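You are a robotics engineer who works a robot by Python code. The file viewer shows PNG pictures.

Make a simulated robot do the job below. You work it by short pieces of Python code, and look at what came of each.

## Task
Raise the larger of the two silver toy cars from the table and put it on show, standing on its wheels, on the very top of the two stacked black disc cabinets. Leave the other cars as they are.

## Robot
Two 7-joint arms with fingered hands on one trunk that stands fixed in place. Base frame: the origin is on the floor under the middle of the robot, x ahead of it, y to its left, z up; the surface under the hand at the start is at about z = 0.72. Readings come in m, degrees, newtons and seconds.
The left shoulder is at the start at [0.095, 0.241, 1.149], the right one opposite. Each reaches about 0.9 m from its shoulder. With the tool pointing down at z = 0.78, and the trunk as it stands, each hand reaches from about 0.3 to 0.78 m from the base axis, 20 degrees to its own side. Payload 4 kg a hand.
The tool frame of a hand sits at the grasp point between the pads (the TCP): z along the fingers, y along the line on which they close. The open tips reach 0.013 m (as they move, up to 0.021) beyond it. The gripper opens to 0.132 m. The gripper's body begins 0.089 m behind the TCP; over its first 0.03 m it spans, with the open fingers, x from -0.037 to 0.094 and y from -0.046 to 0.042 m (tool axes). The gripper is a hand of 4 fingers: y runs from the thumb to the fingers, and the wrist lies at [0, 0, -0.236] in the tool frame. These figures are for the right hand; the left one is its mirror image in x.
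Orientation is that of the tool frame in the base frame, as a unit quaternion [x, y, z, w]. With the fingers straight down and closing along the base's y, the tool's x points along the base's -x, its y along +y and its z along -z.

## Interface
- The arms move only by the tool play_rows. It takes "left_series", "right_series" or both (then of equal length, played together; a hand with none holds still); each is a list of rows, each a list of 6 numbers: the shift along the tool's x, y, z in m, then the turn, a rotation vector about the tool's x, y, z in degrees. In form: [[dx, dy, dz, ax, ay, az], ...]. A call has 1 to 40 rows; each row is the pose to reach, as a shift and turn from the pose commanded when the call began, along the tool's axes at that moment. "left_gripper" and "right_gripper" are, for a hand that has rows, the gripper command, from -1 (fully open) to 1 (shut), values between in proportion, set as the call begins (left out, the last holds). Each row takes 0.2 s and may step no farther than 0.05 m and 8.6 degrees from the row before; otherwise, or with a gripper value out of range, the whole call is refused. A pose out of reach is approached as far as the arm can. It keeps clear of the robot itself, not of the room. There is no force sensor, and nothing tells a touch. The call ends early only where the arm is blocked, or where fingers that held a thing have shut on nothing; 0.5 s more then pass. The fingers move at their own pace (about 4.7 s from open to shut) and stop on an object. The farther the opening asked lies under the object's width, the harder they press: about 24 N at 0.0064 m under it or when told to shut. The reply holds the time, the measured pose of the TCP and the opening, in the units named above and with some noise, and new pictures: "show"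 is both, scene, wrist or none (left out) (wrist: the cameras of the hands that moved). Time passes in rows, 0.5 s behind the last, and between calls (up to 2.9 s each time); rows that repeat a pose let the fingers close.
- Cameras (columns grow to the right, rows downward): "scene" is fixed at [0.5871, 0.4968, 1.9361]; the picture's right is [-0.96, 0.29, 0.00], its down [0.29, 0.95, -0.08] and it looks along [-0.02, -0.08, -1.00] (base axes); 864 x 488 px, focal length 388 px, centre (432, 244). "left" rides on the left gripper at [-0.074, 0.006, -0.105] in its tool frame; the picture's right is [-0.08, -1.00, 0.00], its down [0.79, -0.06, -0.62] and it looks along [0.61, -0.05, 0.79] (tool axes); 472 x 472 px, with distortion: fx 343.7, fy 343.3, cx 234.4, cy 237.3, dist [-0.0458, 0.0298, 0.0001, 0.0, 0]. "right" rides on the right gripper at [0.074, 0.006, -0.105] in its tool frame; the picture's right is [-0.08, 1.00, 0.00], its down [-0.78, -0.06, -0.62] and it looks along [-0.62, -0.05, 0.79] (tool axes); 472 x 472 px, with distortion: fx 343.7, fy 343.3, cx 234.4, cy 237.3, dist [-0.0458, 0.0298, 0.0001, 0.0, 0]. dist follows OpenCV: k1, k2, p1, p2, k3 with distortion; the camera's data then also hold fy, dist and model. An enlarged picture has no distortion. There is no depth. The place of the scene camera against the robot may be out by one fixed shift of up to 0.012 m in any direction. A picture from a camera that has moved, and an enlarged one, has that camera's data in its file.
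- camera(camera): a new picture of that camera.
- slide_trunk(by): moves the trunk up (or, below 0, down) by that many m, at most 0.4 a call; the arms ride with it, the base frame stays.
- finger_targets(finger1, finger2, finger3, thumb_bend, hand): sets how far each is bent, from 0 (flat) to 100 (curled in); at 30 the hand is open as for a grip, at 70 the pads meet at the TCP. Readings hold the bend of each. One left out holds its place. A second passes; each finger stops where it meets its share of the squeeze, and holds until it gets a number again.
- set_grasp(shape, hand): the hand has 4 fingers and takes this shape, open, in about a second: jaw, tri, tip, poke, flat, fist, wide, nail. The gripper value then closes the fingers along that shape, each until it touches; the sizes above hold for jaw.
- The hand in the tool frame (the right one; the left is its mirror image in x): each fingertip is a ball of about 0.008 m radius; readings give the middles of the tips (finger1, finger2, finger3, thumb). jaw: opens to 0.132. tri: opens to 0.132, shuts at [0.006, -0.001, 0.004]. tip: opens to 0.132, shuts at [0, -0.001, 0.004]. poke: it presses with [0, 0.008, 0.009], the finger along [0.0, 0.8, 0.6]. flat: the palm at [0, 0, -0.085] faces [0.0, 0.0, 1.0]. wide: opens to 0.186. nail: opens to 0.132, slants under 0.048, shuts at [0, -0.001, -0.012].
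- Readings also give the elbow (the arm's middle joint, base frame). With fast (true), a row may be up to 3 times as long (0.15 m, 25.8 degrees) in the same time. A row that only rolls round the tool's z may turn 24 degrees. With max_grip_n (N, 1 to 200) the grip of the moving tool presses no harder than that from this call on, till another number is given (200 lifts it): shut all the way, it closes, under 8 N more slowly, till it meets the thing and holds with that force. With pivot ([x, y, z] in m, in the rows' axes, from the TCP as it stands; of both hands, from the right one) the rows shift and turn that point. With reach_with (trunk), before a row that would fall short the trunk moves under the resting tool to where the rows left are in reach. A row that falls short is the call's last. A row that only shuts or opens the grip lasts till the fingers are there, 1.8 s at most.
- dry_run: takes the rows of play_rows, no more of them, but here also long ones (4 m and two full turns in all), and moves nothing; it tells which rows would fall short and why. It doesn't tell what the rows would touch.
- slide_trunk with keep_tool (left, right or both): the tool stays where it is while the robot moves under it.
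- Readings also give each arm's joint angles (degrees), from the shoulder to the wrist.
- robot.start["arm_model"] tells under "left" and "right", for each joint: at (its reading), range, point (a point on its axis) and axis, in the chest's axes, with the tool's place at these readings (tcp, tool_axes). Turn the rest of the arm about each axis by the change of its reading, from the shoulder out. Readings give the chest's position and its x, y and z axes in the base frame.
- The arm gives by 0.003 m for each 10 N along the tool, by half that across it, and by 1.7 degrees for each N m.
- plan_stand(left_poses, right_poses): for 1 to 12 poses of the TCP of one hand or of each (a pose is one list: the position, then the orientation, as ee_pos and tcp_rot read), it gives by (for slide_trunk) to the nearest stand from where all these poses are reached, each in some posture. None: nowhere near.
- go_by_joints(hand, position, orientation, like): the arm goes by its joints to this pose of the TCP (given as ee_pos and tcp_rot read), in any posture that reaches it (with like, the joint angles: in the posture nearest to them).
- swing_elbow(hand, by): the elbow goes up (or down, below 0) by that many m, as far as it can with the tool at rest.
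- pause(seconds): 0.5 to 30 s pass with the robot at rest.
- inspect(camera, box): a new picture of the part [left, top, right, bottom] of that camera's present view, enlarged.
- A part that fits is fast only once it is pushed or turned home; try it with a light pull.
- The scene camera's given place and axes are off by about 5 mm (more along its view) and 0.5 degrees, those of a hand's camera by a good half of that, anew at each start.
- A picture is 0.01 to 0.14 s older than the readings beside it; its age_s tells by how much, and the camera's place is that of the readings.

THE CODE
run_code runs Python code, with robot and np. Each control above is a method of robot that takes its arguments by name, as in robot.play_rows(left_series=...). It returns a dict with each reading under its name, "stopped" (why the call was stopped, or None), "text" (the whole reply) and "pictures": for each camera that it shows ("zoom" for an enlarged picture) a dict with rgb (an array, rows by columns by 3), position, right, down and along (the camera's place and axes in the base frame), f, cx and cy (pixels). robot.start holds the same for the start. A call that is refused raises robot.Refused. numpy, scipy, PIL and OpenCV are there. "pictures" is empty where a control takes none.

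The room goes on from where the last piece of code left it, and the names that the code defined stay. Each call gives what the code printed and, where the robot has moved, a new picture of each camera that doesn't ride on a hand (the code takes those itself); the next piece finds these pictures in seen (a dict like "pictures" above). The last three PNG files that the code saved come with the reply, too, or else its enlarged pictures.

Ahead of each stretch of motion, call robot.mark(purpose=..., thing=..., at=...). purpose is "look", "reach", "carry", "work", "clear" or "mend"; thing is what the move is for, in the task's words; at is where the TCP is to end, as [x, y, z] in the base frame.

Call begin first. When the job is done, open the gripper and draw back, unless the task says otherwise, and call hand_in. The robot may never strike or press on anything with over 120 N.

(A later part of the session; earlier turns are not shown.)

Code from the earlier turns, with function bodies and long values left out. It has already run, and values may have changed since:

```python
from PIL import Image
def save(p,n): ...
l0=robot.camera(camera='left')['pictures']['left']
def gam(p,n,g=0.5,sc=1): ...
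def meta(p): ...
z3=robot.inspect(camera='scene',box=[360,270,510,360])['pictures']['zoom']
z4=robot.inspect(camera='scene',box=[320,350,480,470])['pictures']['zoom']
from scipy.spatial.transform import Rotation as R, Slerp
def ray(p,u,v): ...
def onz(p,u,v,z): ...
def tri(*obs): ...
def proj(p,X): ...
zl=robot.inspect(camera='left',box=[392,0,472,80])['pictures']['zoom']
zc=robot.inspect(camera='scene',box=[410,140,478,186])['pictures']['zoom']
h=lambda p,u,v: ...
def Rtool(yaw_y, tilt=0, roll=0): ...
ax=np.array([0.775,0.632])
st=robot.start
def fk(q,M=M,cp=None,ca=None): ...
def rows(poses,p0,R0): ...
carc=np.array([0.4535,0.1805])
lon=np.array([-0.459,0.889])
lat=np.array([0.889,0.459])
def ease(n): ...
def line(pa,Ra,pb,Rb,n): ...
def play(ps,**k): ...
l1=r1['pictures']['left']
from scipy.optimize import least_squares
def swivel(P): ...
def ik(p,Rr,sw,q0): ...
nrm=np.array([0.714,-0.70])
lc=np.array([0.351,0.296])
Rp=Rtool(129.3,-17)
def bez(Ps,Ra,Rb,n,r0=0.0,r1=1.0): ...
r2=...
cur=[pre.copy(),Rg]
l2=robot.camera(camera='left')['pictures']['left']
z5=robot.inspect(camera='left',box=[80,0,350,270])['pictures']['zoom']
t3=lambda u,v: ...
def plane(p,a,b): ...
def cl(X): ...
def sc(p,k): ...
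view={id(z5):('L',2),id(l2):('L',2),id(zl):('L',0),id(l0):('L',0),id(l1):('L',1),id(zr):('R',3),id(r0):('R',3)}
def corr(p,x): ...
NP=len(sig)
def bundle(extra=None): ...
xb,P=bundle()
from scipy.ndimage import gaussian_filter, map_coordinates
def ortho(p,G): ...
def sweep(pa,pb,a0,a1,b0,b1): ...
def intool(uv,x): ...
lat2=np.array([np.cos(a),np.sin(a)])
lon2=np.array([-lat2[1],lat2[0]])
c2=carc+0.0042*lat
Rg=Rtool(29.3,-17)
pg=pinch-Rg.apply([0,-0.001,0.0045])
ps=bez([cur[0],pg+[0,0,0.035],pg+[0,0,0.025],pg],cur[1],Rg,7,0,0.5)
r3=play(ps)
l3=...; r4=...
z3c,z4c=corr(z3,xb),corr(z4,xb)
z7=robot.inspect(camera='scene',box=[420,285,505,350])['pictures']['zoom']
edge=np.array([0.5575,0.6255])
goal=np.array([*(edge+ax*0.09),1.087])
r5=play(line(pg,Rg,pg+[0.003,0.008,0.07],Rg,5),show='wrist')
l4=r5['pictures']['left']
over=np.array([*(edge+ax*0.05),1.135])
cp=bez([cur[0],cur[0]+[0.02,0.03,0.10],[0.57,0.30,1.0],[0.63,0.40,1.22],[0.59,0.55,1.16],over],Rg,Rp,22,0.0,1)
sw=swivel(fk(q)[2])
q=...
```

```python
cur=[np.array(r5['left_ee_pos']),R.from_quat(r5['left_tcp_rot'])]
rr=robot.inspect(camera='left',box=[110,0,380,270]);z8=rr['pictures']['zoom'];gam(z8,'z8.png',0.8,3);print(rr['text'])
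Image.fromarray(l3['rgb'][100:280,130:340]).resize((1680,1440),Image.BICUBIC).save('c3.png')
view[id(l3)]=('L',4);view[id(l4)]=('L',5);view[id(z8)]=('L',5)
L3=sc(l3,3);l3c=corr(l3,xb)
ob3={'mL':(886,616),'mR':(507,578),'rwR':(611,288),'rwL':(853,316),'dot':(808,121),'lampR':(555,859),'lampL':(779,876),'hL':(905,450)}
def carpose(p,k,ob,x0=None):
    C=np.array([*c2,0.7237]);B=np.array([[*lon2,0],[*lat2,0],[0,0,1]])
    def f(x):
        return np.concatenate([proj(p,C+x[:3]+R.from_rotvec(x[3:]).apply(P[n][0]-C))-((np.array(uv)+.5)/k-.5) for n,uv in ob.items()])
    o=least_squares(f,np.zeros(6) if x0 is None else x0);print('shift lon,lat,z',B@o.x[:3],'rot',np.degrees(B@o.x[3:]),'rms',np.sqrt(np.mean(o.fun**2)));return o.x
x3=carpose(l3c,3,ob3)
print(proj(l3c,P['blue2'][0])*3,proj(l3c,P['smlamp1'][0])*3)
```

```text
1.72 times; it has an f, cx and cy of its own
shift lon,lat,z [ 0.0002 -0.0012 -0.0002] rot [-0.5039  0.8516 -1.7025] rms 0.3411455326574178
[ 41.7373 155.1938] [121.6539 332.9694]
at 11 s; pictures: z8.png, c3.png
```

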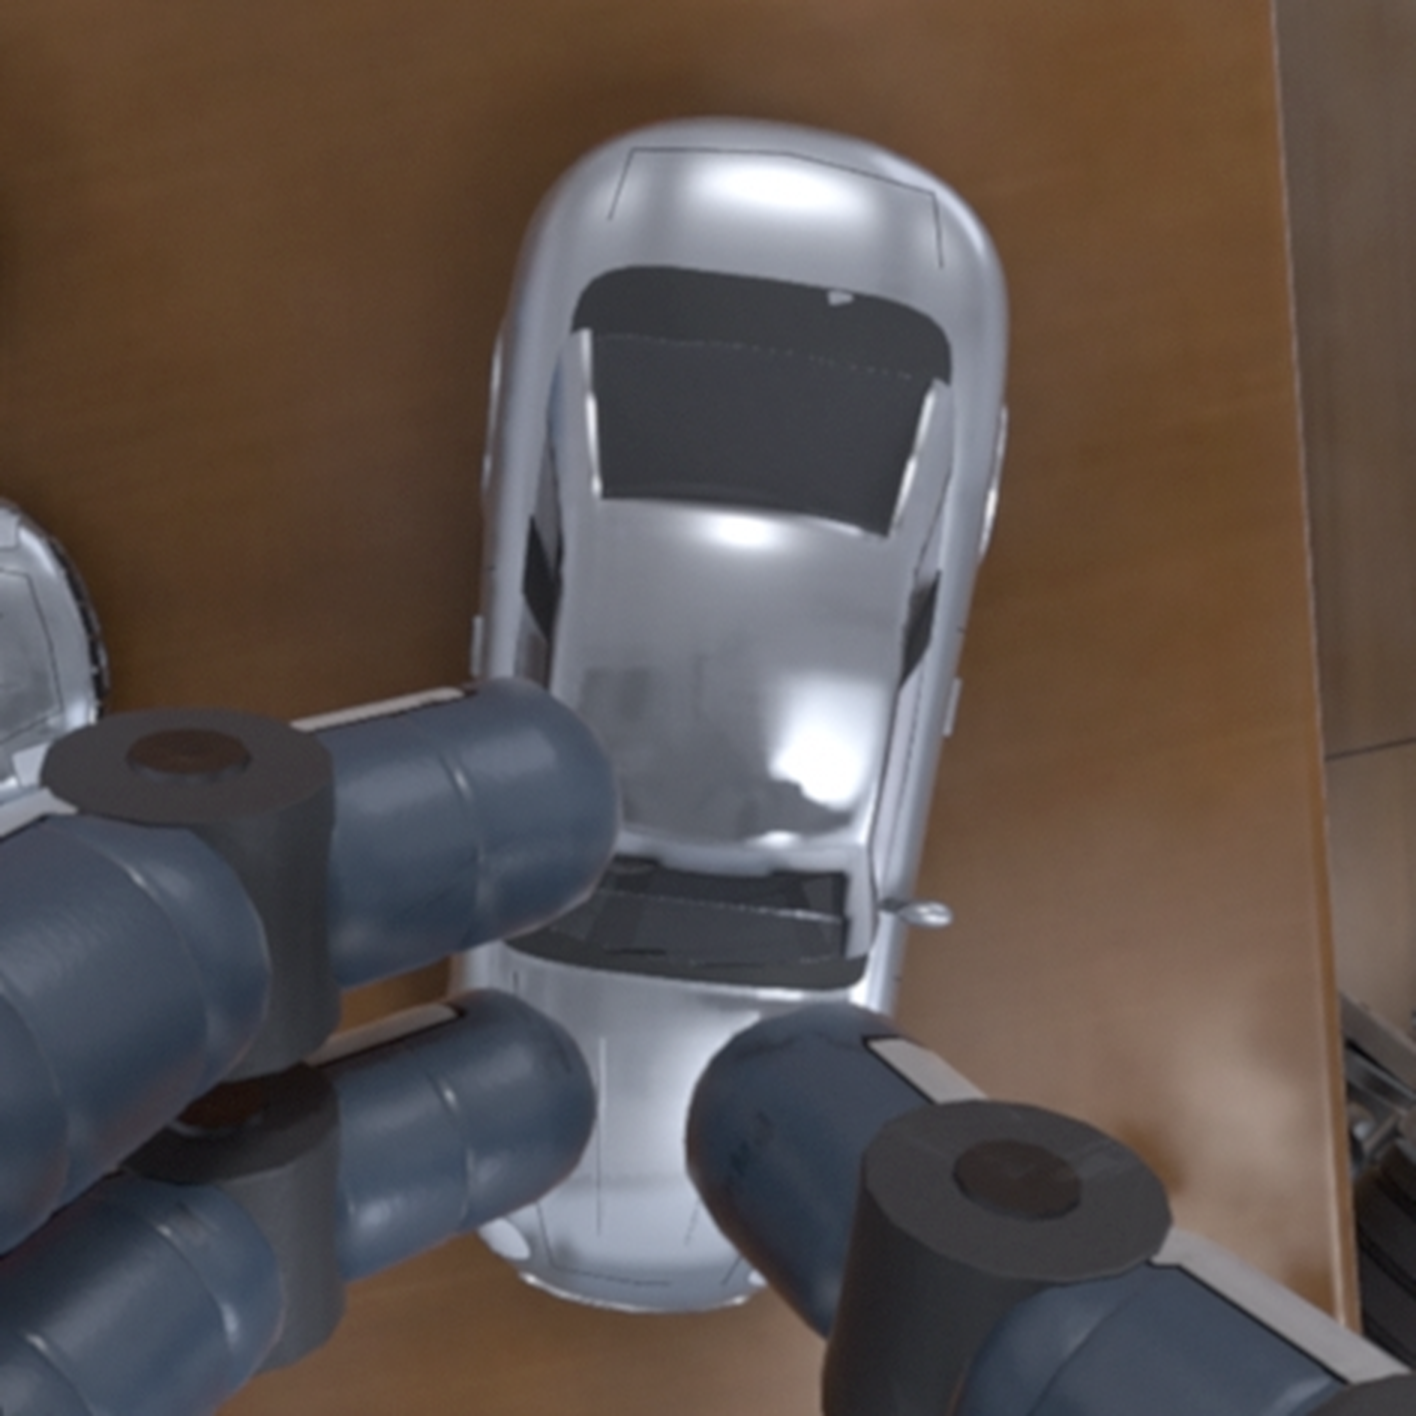

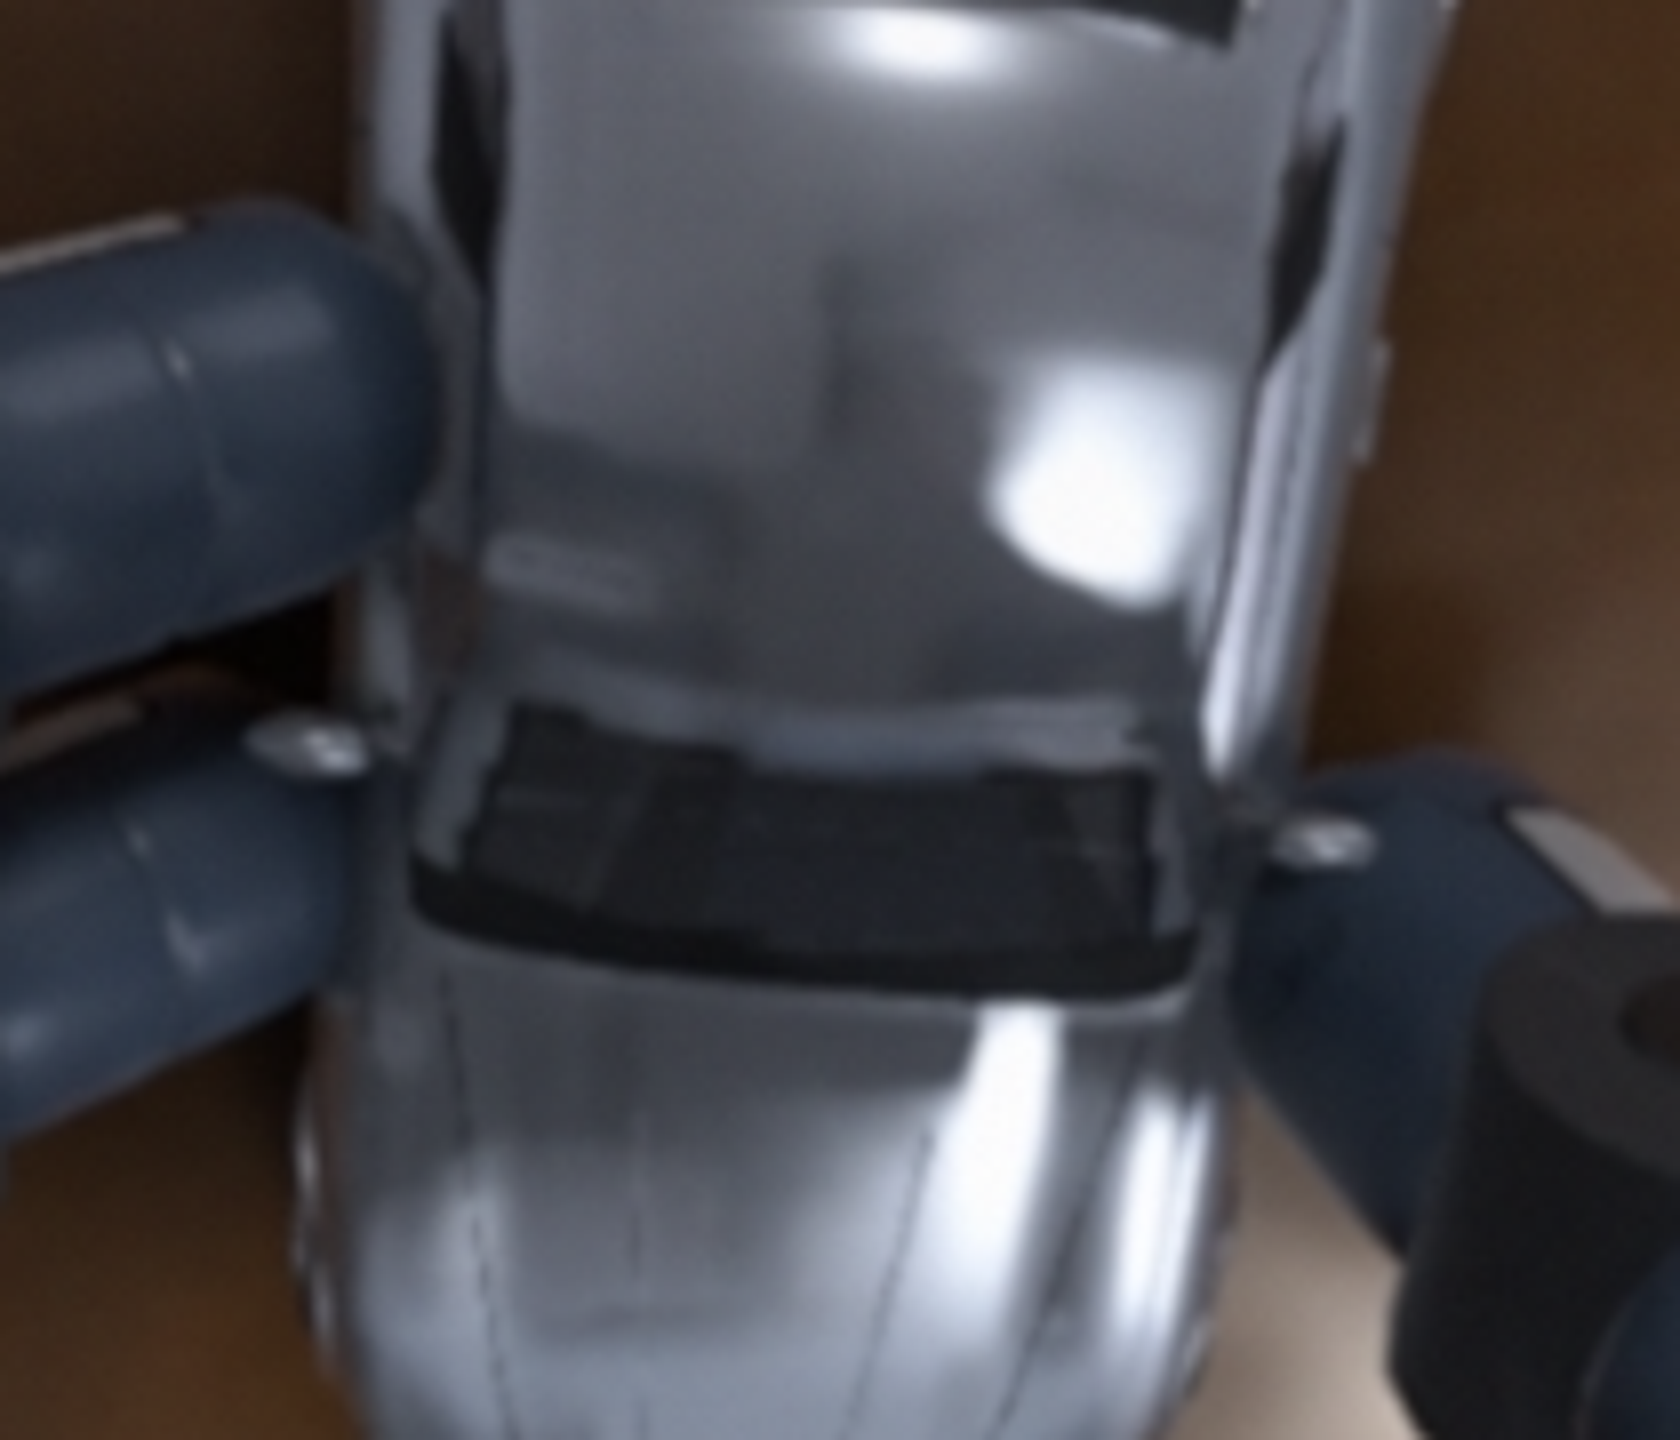

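```python
Z8=sc(z8,3)
x8=carpose(corr(z8,xb),3,{'mL':(926,912),'rwR':(603,497),'rwL':(888,535),'dot':(840,297),'lampR':(503,1237),'hL':(952,706),'hR':(478,645),'lineR':(603,1036)})
def crop(p,box,k): return Image.fromarray(p['rgb'][box[1]:box[3],box[0]:box[2]]).resize(((box[2]-box[0])*k,(box[3]-box[1])*k),Image.BICUBIC)
im=Image.new('RGB',(1800,1000))
for i,p in enumerate([l2,l3,l4]): im.paste(crop(p,(0,0,120,200),5),(600*i,0))
im.save('a.png')
# ortho overlays
def orthoimg(p,z):
    A,B=np.meshgrid(np.arange(.16,-.1,-.0004),np.arange(-.08,.2,.0004))
    G=np.dstack([carc[0]+B*lon[0]+A*lat[0],carc[1]+B*lon[1]+A*lat[1],A*0+z]);a,m=ortho(corr(p,xb),G);return a,m,A,B
for z in [0.716,0.72,0.724]:
    out=[]
    for p in [l2,l3,l4,zl,zc,l1]:
        a,m,A,B=orthoimg(p,z);row=[]
        for b in [-0.04,-0.01,0.01]:
            j=int((b+.08)/.0004);g=gaussian_filter(a,(2,1))[j];sel=(A[j]<-0.04)&(A[j]>-0.075)&m[j]
            if sel.sum()>20:
                gg=np.gradient(g);k=np.argmax(np.where(sel,gg,-9));row.append(A[j,k])
            else: row.append(np.nan)
        out.append(row)
    print(z,np.array(out).T)
```

```text
shift lon,lat,z [ 0.0029 -0.0009 -0.0011] rot [-0.2824  0.9746 -2.5303] rms 0.6563857803161905
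0.716 [[-0.0592 -0.0632 -0.0592     nan -0.0648 -0.074 ]
 [-0.0688 -0.0744 -0.068  -0.0744 -0.074  -0.0524]
 [-0.0748 -0.064  -0.0704 -0.0644 -0.07   -0.0436]]
0.72 [[-0.058  -0.0608 -0.0748     nan -0.0632 -0.0724]
 [-0.0676 -0.07   -0.0664 -0.0624 -0.0728 -0.0404]
 [-0.0736 -0.062  -0.0688 -0.0688 -0.0684 -0.0424]]
0.724 [[-0.0564 -0.058  -0.0732     nan -0.062  -0.07  ]
 [-0.066  -0.0676 -0.0644 -0.0608 -0.0712 -0.058 ]
 [-0.072  -0.074  -0.0672 -0.0748 -0.0672 -0.0748]]
at 11 s; pictures: a.png
```

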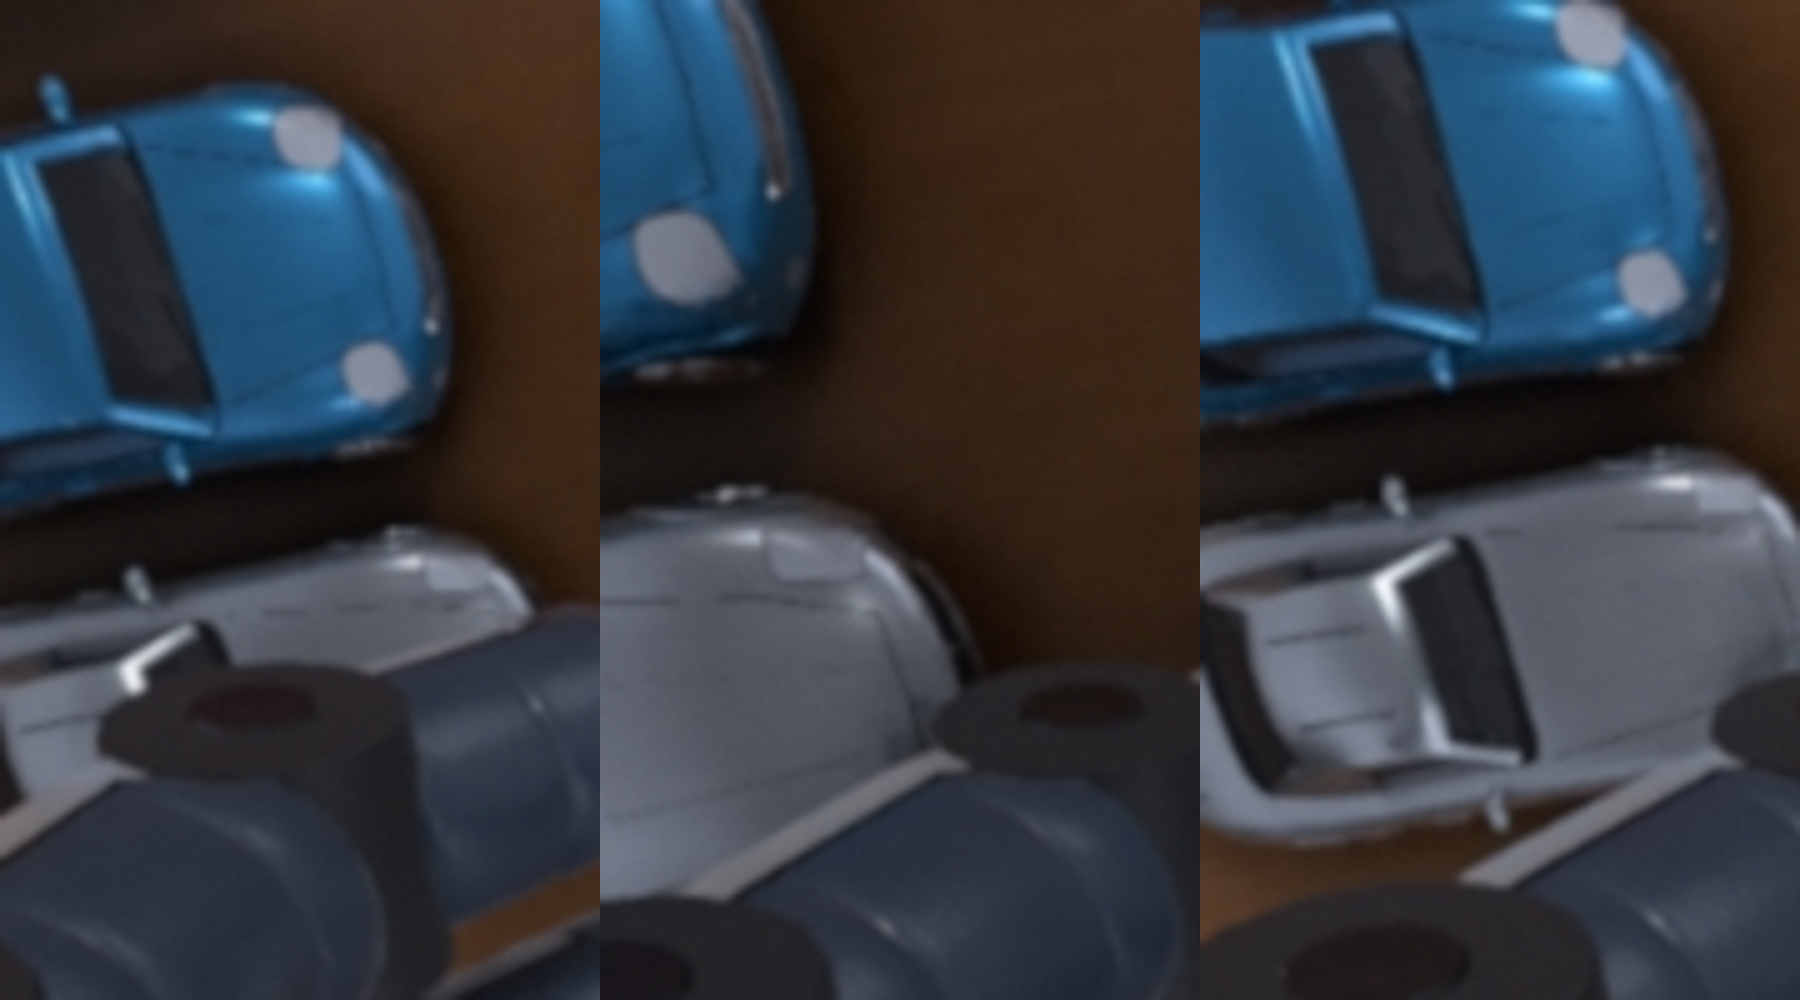

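```python
from PIL import ImageDraw
def tipoverlay(p,rd,box,k,x=None,g=0.6,tipsl=None):
    x=xb.copy() if x is None else x.copy();x[18:NP]=0
    pc=corr(p,x);q=dict(p);q['rgb']=(255*(p['rgb']/255.)**g).astype(np.uint8);im=crop(q,box,k);d=ImageDraw.Draw(im)
    Rr=R.from_quat(rd['left_tcp_rot'])
    for t in (tipsl or rd['left_fingertips']):
        X=np.array(rd['left_ee_pos'])+Rr.apply(t);v=X-pc['position'];v/=np.linalg.norm(v);e1=np.cross(v,[0,1,0]);e1/=np.linalg.norm(e1);e2=np.cross(v,e1)
        for a in np.linspace(0,2*np.pi,40):
            u=(proj(pc,X+0.008*(np.cos(a)*e1+np.sin(a)*e2))+.5-box[:2])*k;d.ellipse([u[0]-1.5,u[1]-1.5,u[0]+1.5,u[1]+1.5],fill=(255,255,0))
    return im
tipoverlay(l0,st,np.array((0,100,472,290)),4).save('a.png')
tipoverlay(z5,r2,np.array((0,190,472,450)),4).save('b.png')
tipoverlay(l3,r4,np.array((130,100,340,260)),8).save('c.png')
```

```text
at 11 s; pictures: a.png, b.png, c.png
```

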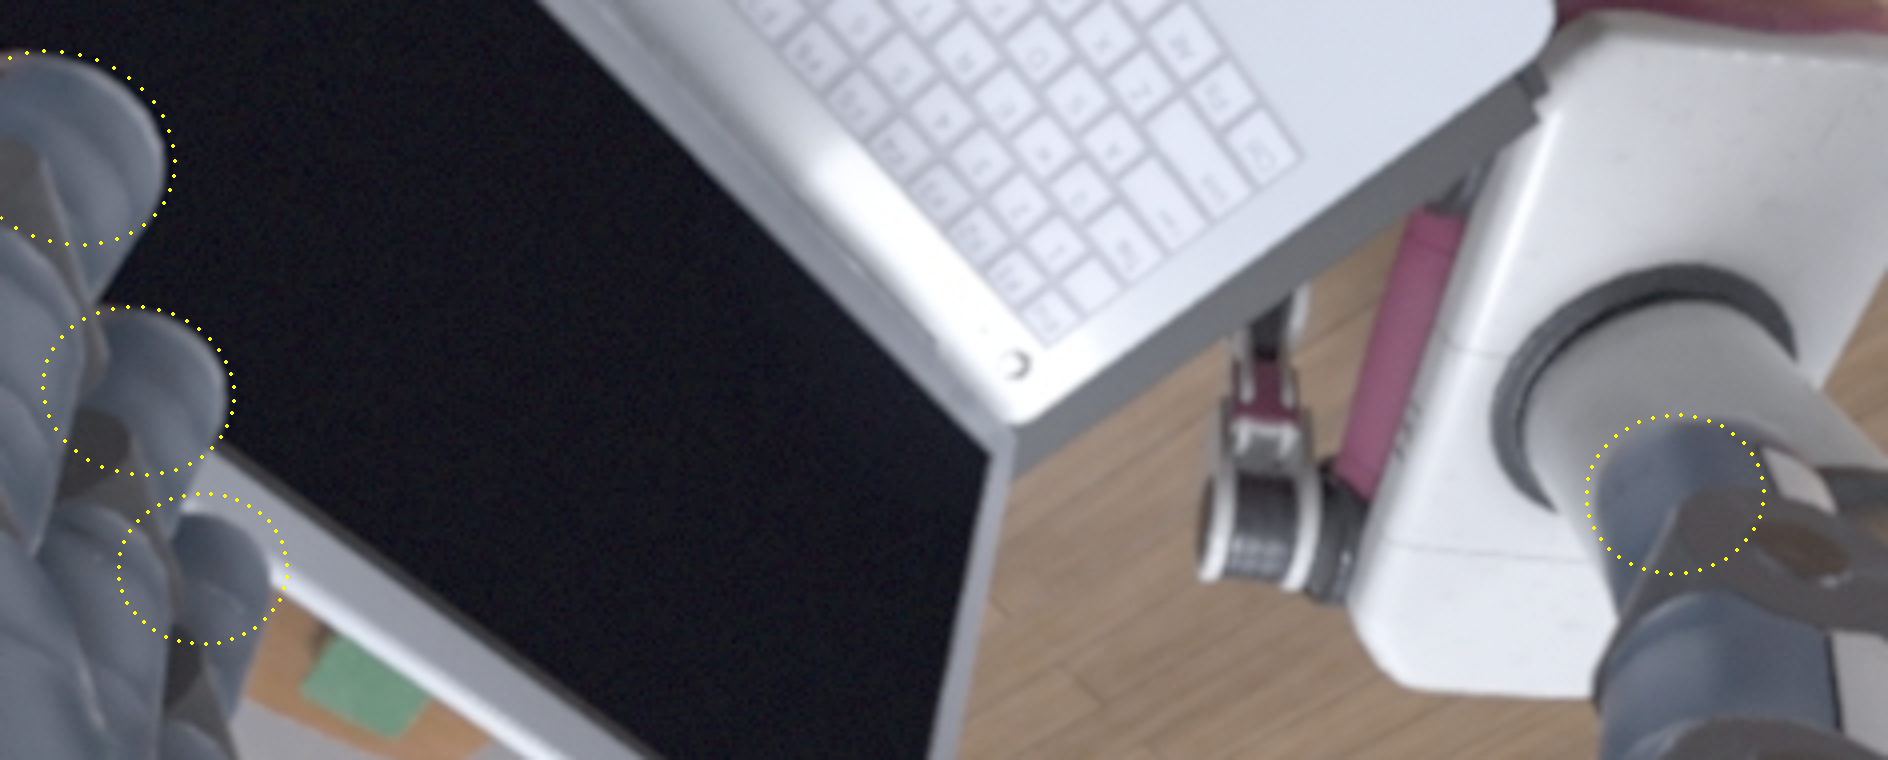

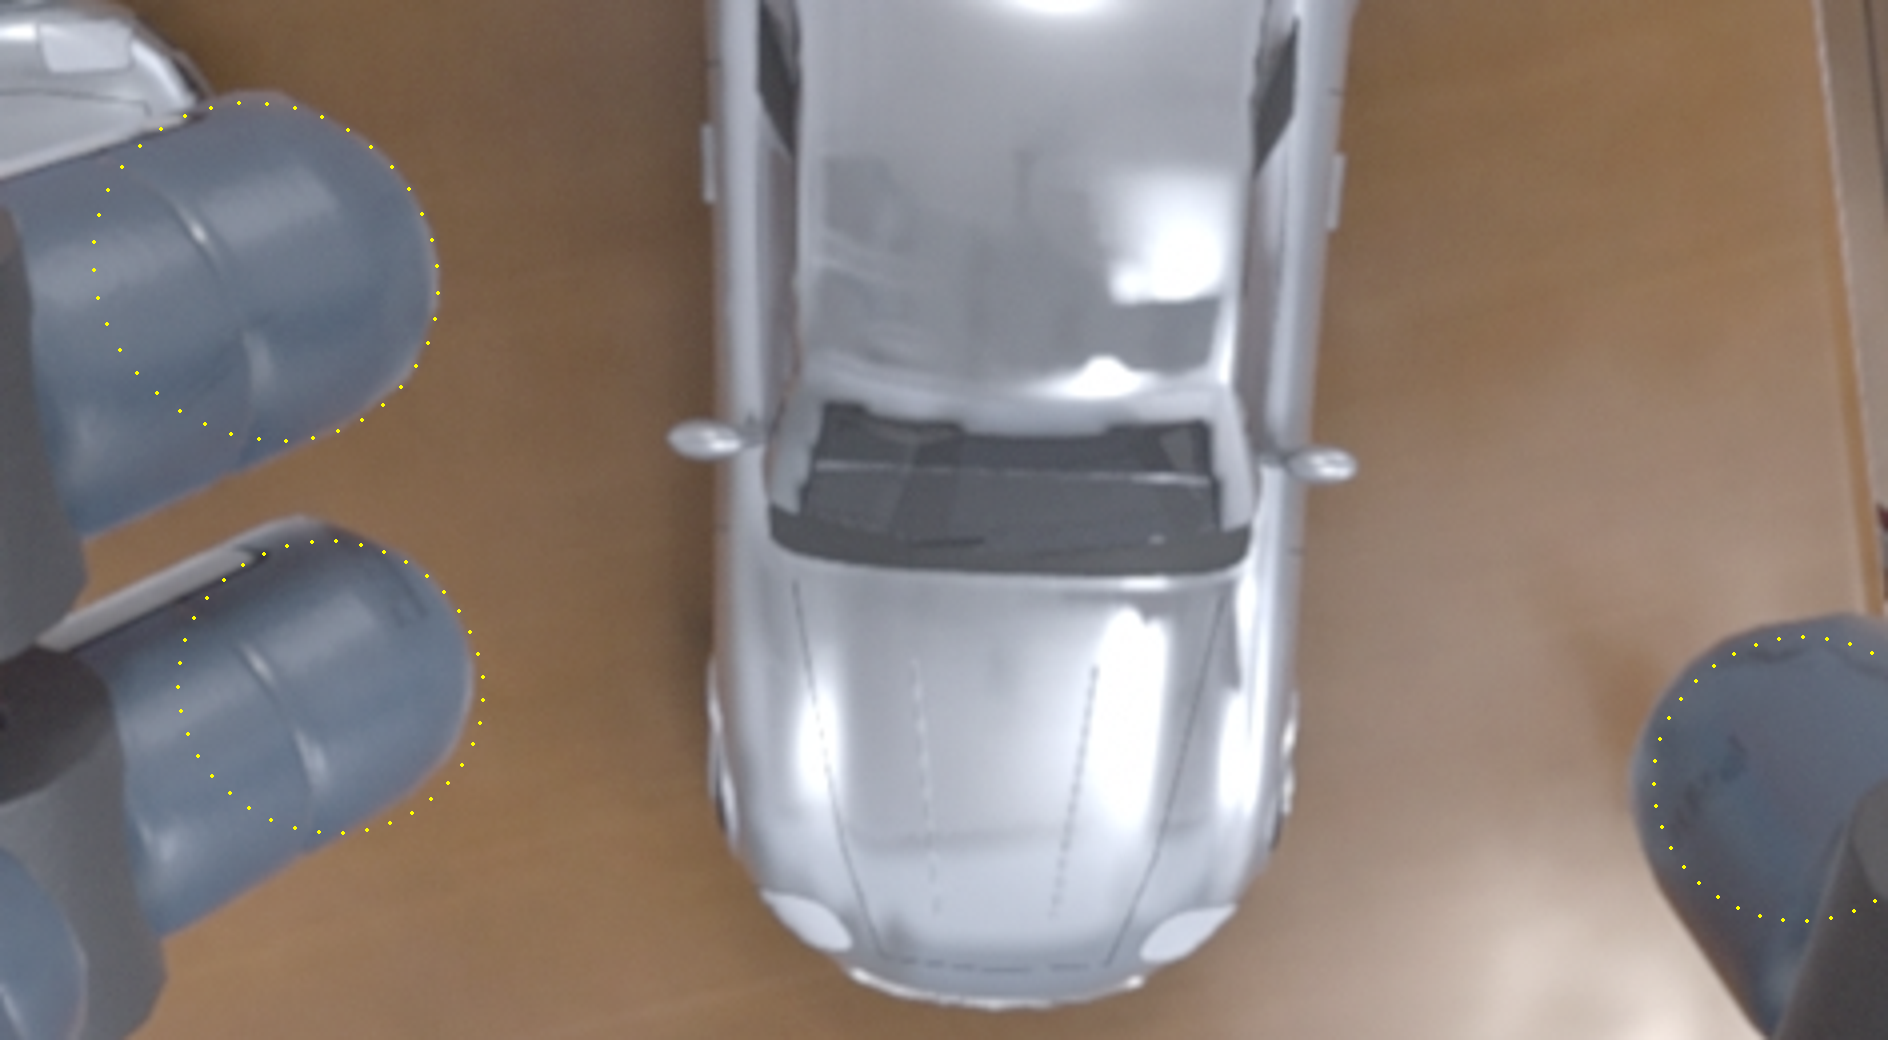

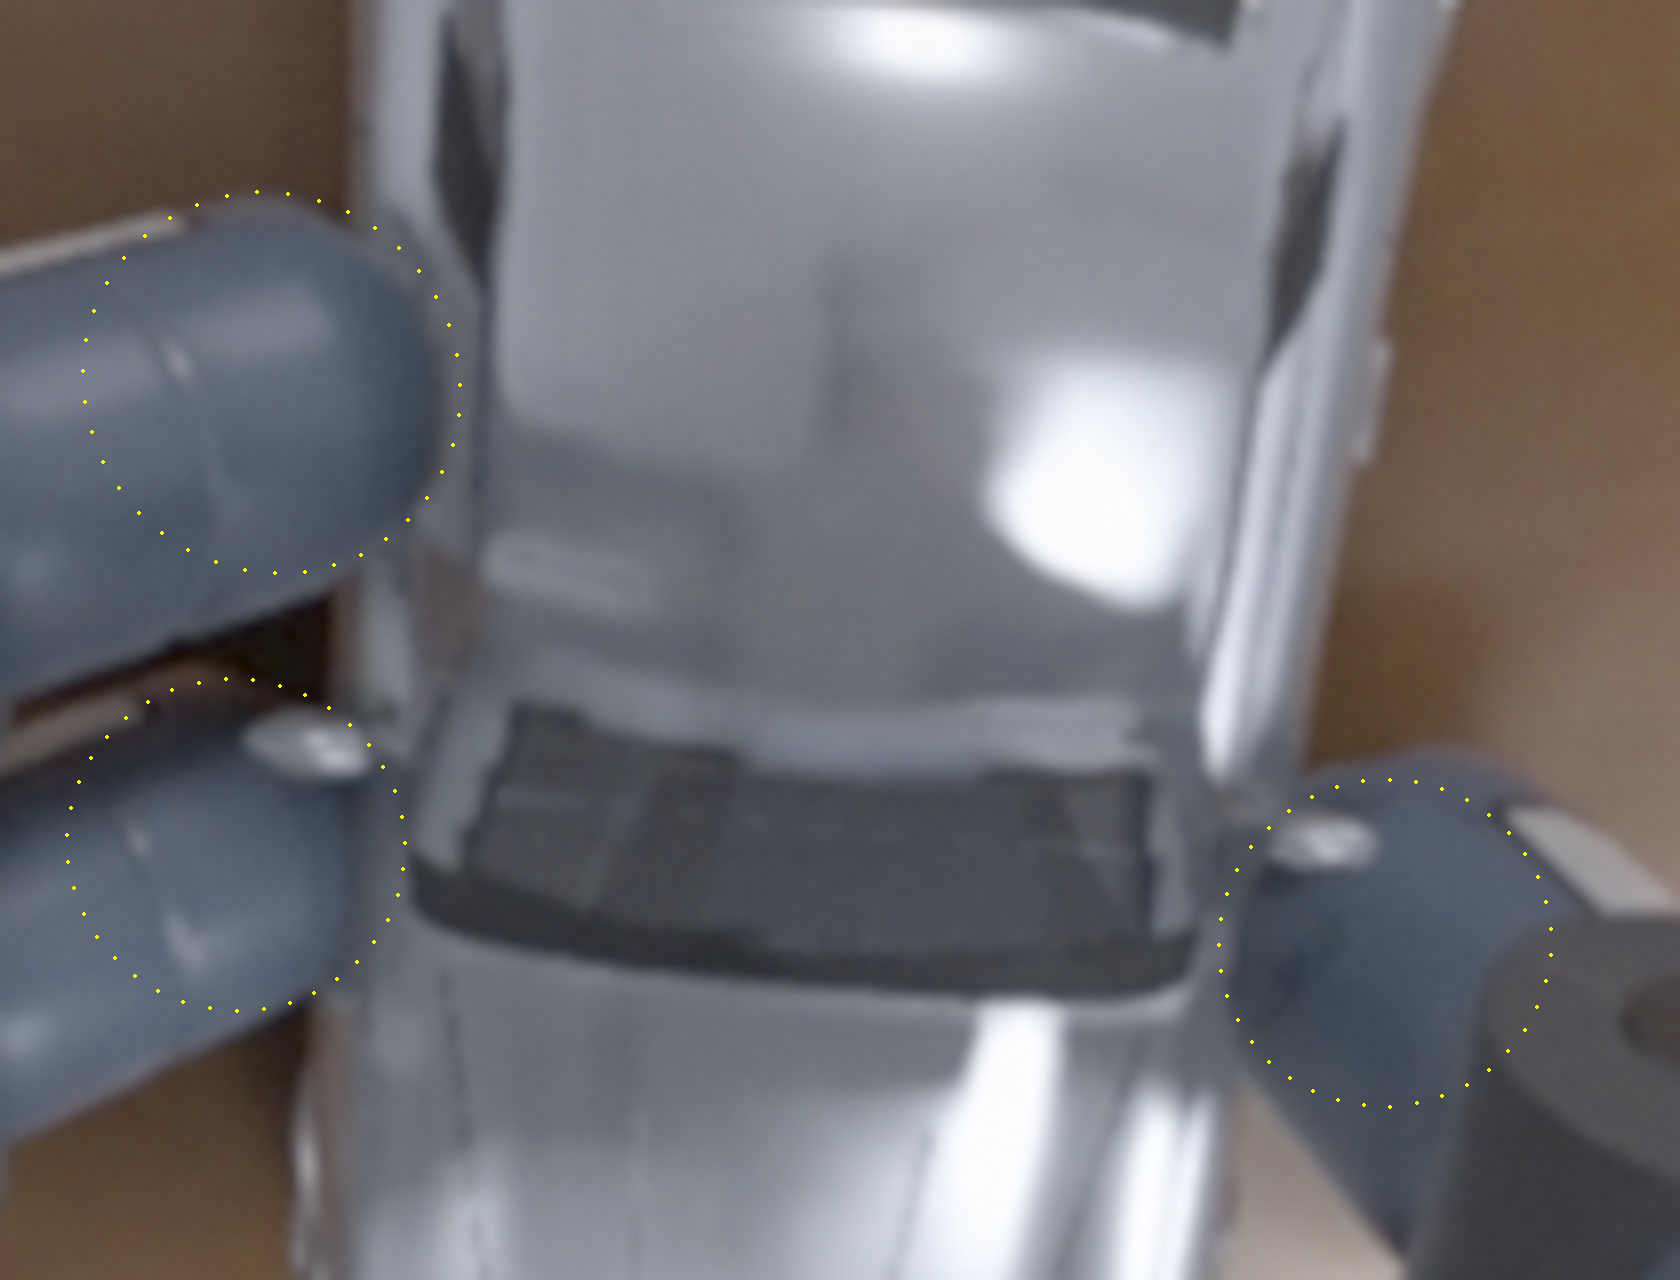

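```python
c3=c2+x8[:2]+np.array([-0.0007,0.001])
a=np.radians(27.0);lat3=np.array([np.cos(a),np.sin(a)]);lon3=np.array([-lat3[1],lat3[0]])
Rg=Rtool(27.0,-13)
pinch=np.array([*(c3+0.0135*lon3),0.7298]);pg=pinch-Rg.apply([0,-0.0005,0.0045]);print(pg,'f3',cl(pg+Rg.apply([0.023,0.1,-0.009])))
mid=pg+[0,0,0.04]
ps=line(*cur,mid,Rg,18)[:0]
sl=Slerp([0,1],R.concatenate([cur[1],Rg]))
for k in range(1,11): ps.append((cur[0]+(mid-cur[0])*k/10,sl(k/10)))
for dz in [0.034,0.025,0.015,0.007,0.002,0]: ps.append((pg+[0,0,dz],Rg))
d=robot.dry_run(left_series=rows(ps,*cur))['text'];print(d)
assert d.startswith('every')
robot.mark(purpose='mend',thing='the larger silver toy car',at=[float(v) for v in pg])
r6=play(ps,left_gripper=0.03,show='wrist')
l5=r6['pictures']['left'];gam(l5,'l5.png',0.7,3)
```

```text
[0.4482 0.1987 0.7342] f3 [0.0425 0.1038 0.7378]
every row is in reach
left fingertips at the last pose, as now bent (base frame): [[0.468, 0.183, 0.734], [0.458, 0.203, 0.729], [0.527, 0.268, 0.741], [0.437, 0.193, 0.73]]
time_s: 14.3
left_ee_pos: [0.4481, 0.1994, 0.7345]
left_tcp_rot: [0.519, 0.847, -0.057, 0.099]
left_width: 0.0629
left_shape: tri
left_bend: [51.0, 51.0, 2.0, 51.0]
left_fingertips: [[-0.0226, 0.0391, 0.005], [-0.0003, 0.0384, 0.0054], [0.023, 0.1023, -0.0123], [0.0003, -0.0409, 0.0039]]
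left_joint angles: [127.8, -3.7, -3.4, 121.5, 122.2, -19.1, -93.8]
left_elbow: [0.412, 0.2222, 1.2821]
right_ee_pos: [0.4542, 0.0764, 1.2117]
right_tcp_rot: [-0.002, 1.0, 0.001, -0.001]
right_width: 0.1318
right_shape: jaw
right_bend: [30.0, 30.0, 30.0, 30.0]
right_fingertips: [[0.0232, 0.0742, 0.0051], [0.0003, 0.0734, 0.005], [-0.0235, 0.0733, 0.0052], [0.0004, -0.0751, 0.0035]]
right_joint angles: [161.8, -5.4, 57.5, 73.8, -20.7, -86.1, -33.5]
right_elbow: [0.2665, -0.1815, 1.4398]
left joints allow a turn about the tool's z of: [10.0, -310.0]
trunk travel left (down, up): [-0.163, 0.188]
chest position: [0.0744, 0.001, 1.1532]
chest axes: [[0.9849, 0.0, -0.173], [0.0, 1.0, 0.0001], [0.173, -0.0001, 0.9849]]
stopped None err [-0.0001  0.0007  0.0003] [ 0.0585 -0.3693  0.0447]
at 14 s; pictures: scene, l5.png
```

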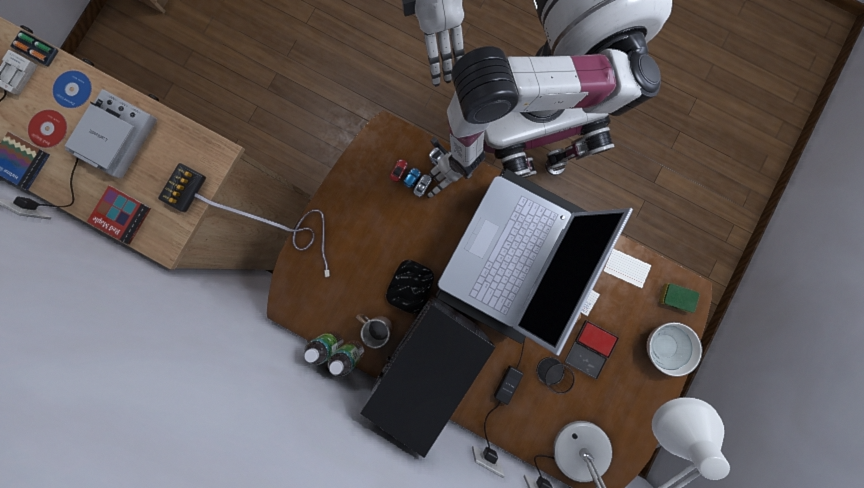

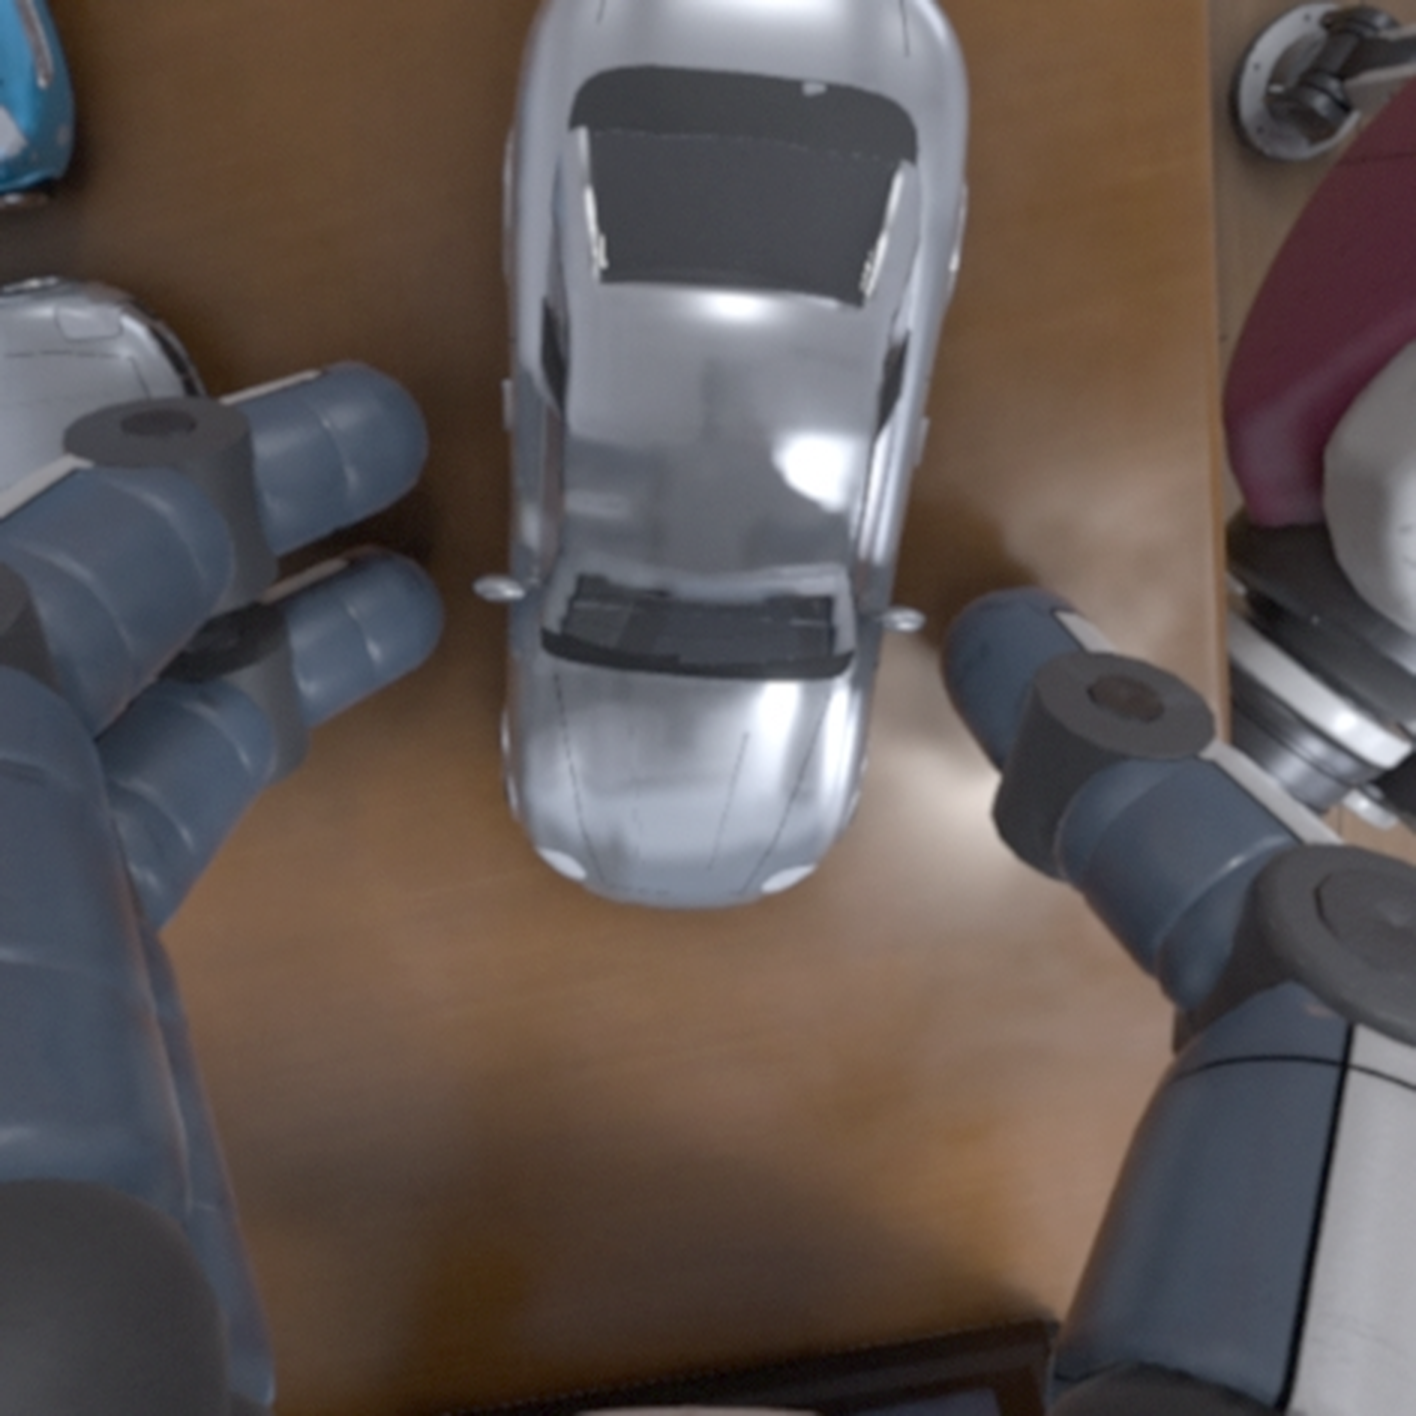

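```python
r7=play([(pg,Rg)],left_gripper=1,max_grip_n=18,show='wrist')
l6=r7['pictures']['left'];view[id(l6)]=('L',4)
tipoverlay(l6,r7,np.array((130,100,340,260)),8).save('c.png')
z9=robot.inspect(camera='left',box=[130,90,340,300])['pictures']['zoom'];gam(z9,'z9.png',0.6,3)
```

```text
time_s: 16.4
left_ee_pos: [0.4476, 0.2002, 0.7357]
left_tcp_rot: [0.518, 0.847, -0.06, 0.098]
left_width: 0.0388
left_shape: tri
left_bend: [61.0, 60.0, 13.0, 56.0]
left_fingertips: [[-0.0225, 0.0239, 0.0047], [0.0005, 0.0248, 0.0049], [0.0234, 0.092, -0.0047], [0.0, -0.0323, 0.003]]
left_joint angles: [127.8, -3.2, -3.3, 121.5, 121.8, -18.8, -93.6]
left_elbow: [0.4101, 0.2234, 1.2821]
right_ee_pos: [0.4542, 0.0764, 1.2118]
right_tcp_rot: [-0.002, 1.0, 0.001, -0.001]
right_width: 0.1318
right_shape: jaw
right_bend: [30.0, 30.0, 30.0, 30.0]
right_fingertips: [[0.0232, 0.0742, 0.0051], [0.0003, 0.0734, 0.005], [-0.0235, 0.0733, 0.0052], [0.0004, -0.0751, 0.0035]]
right_joint angles: [161.8, -5.4, 57.5, 73.8, -20.7, -86.1, -33.5]
right_elbow: [0.2665, -0.1815, 1.4398]
left joints allow a turn about the tool's z of: [10.0, -310.0]
trunk travel left (down, up): [-0.163, 0.188]
chest position: [0.0746, 0.001, 1.1531]
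chest axes: [[0.9849, 0.0, -0.1734], [0.0, 1.0, 0.0001], [0.1734, -0.0001, 0.9849]]
stopped None err [-0.0006  0.0015  0.0015] [-0.1844 -0.0869  0.1018]
at 16 s; pictures: scene, c.png, z9.png
```

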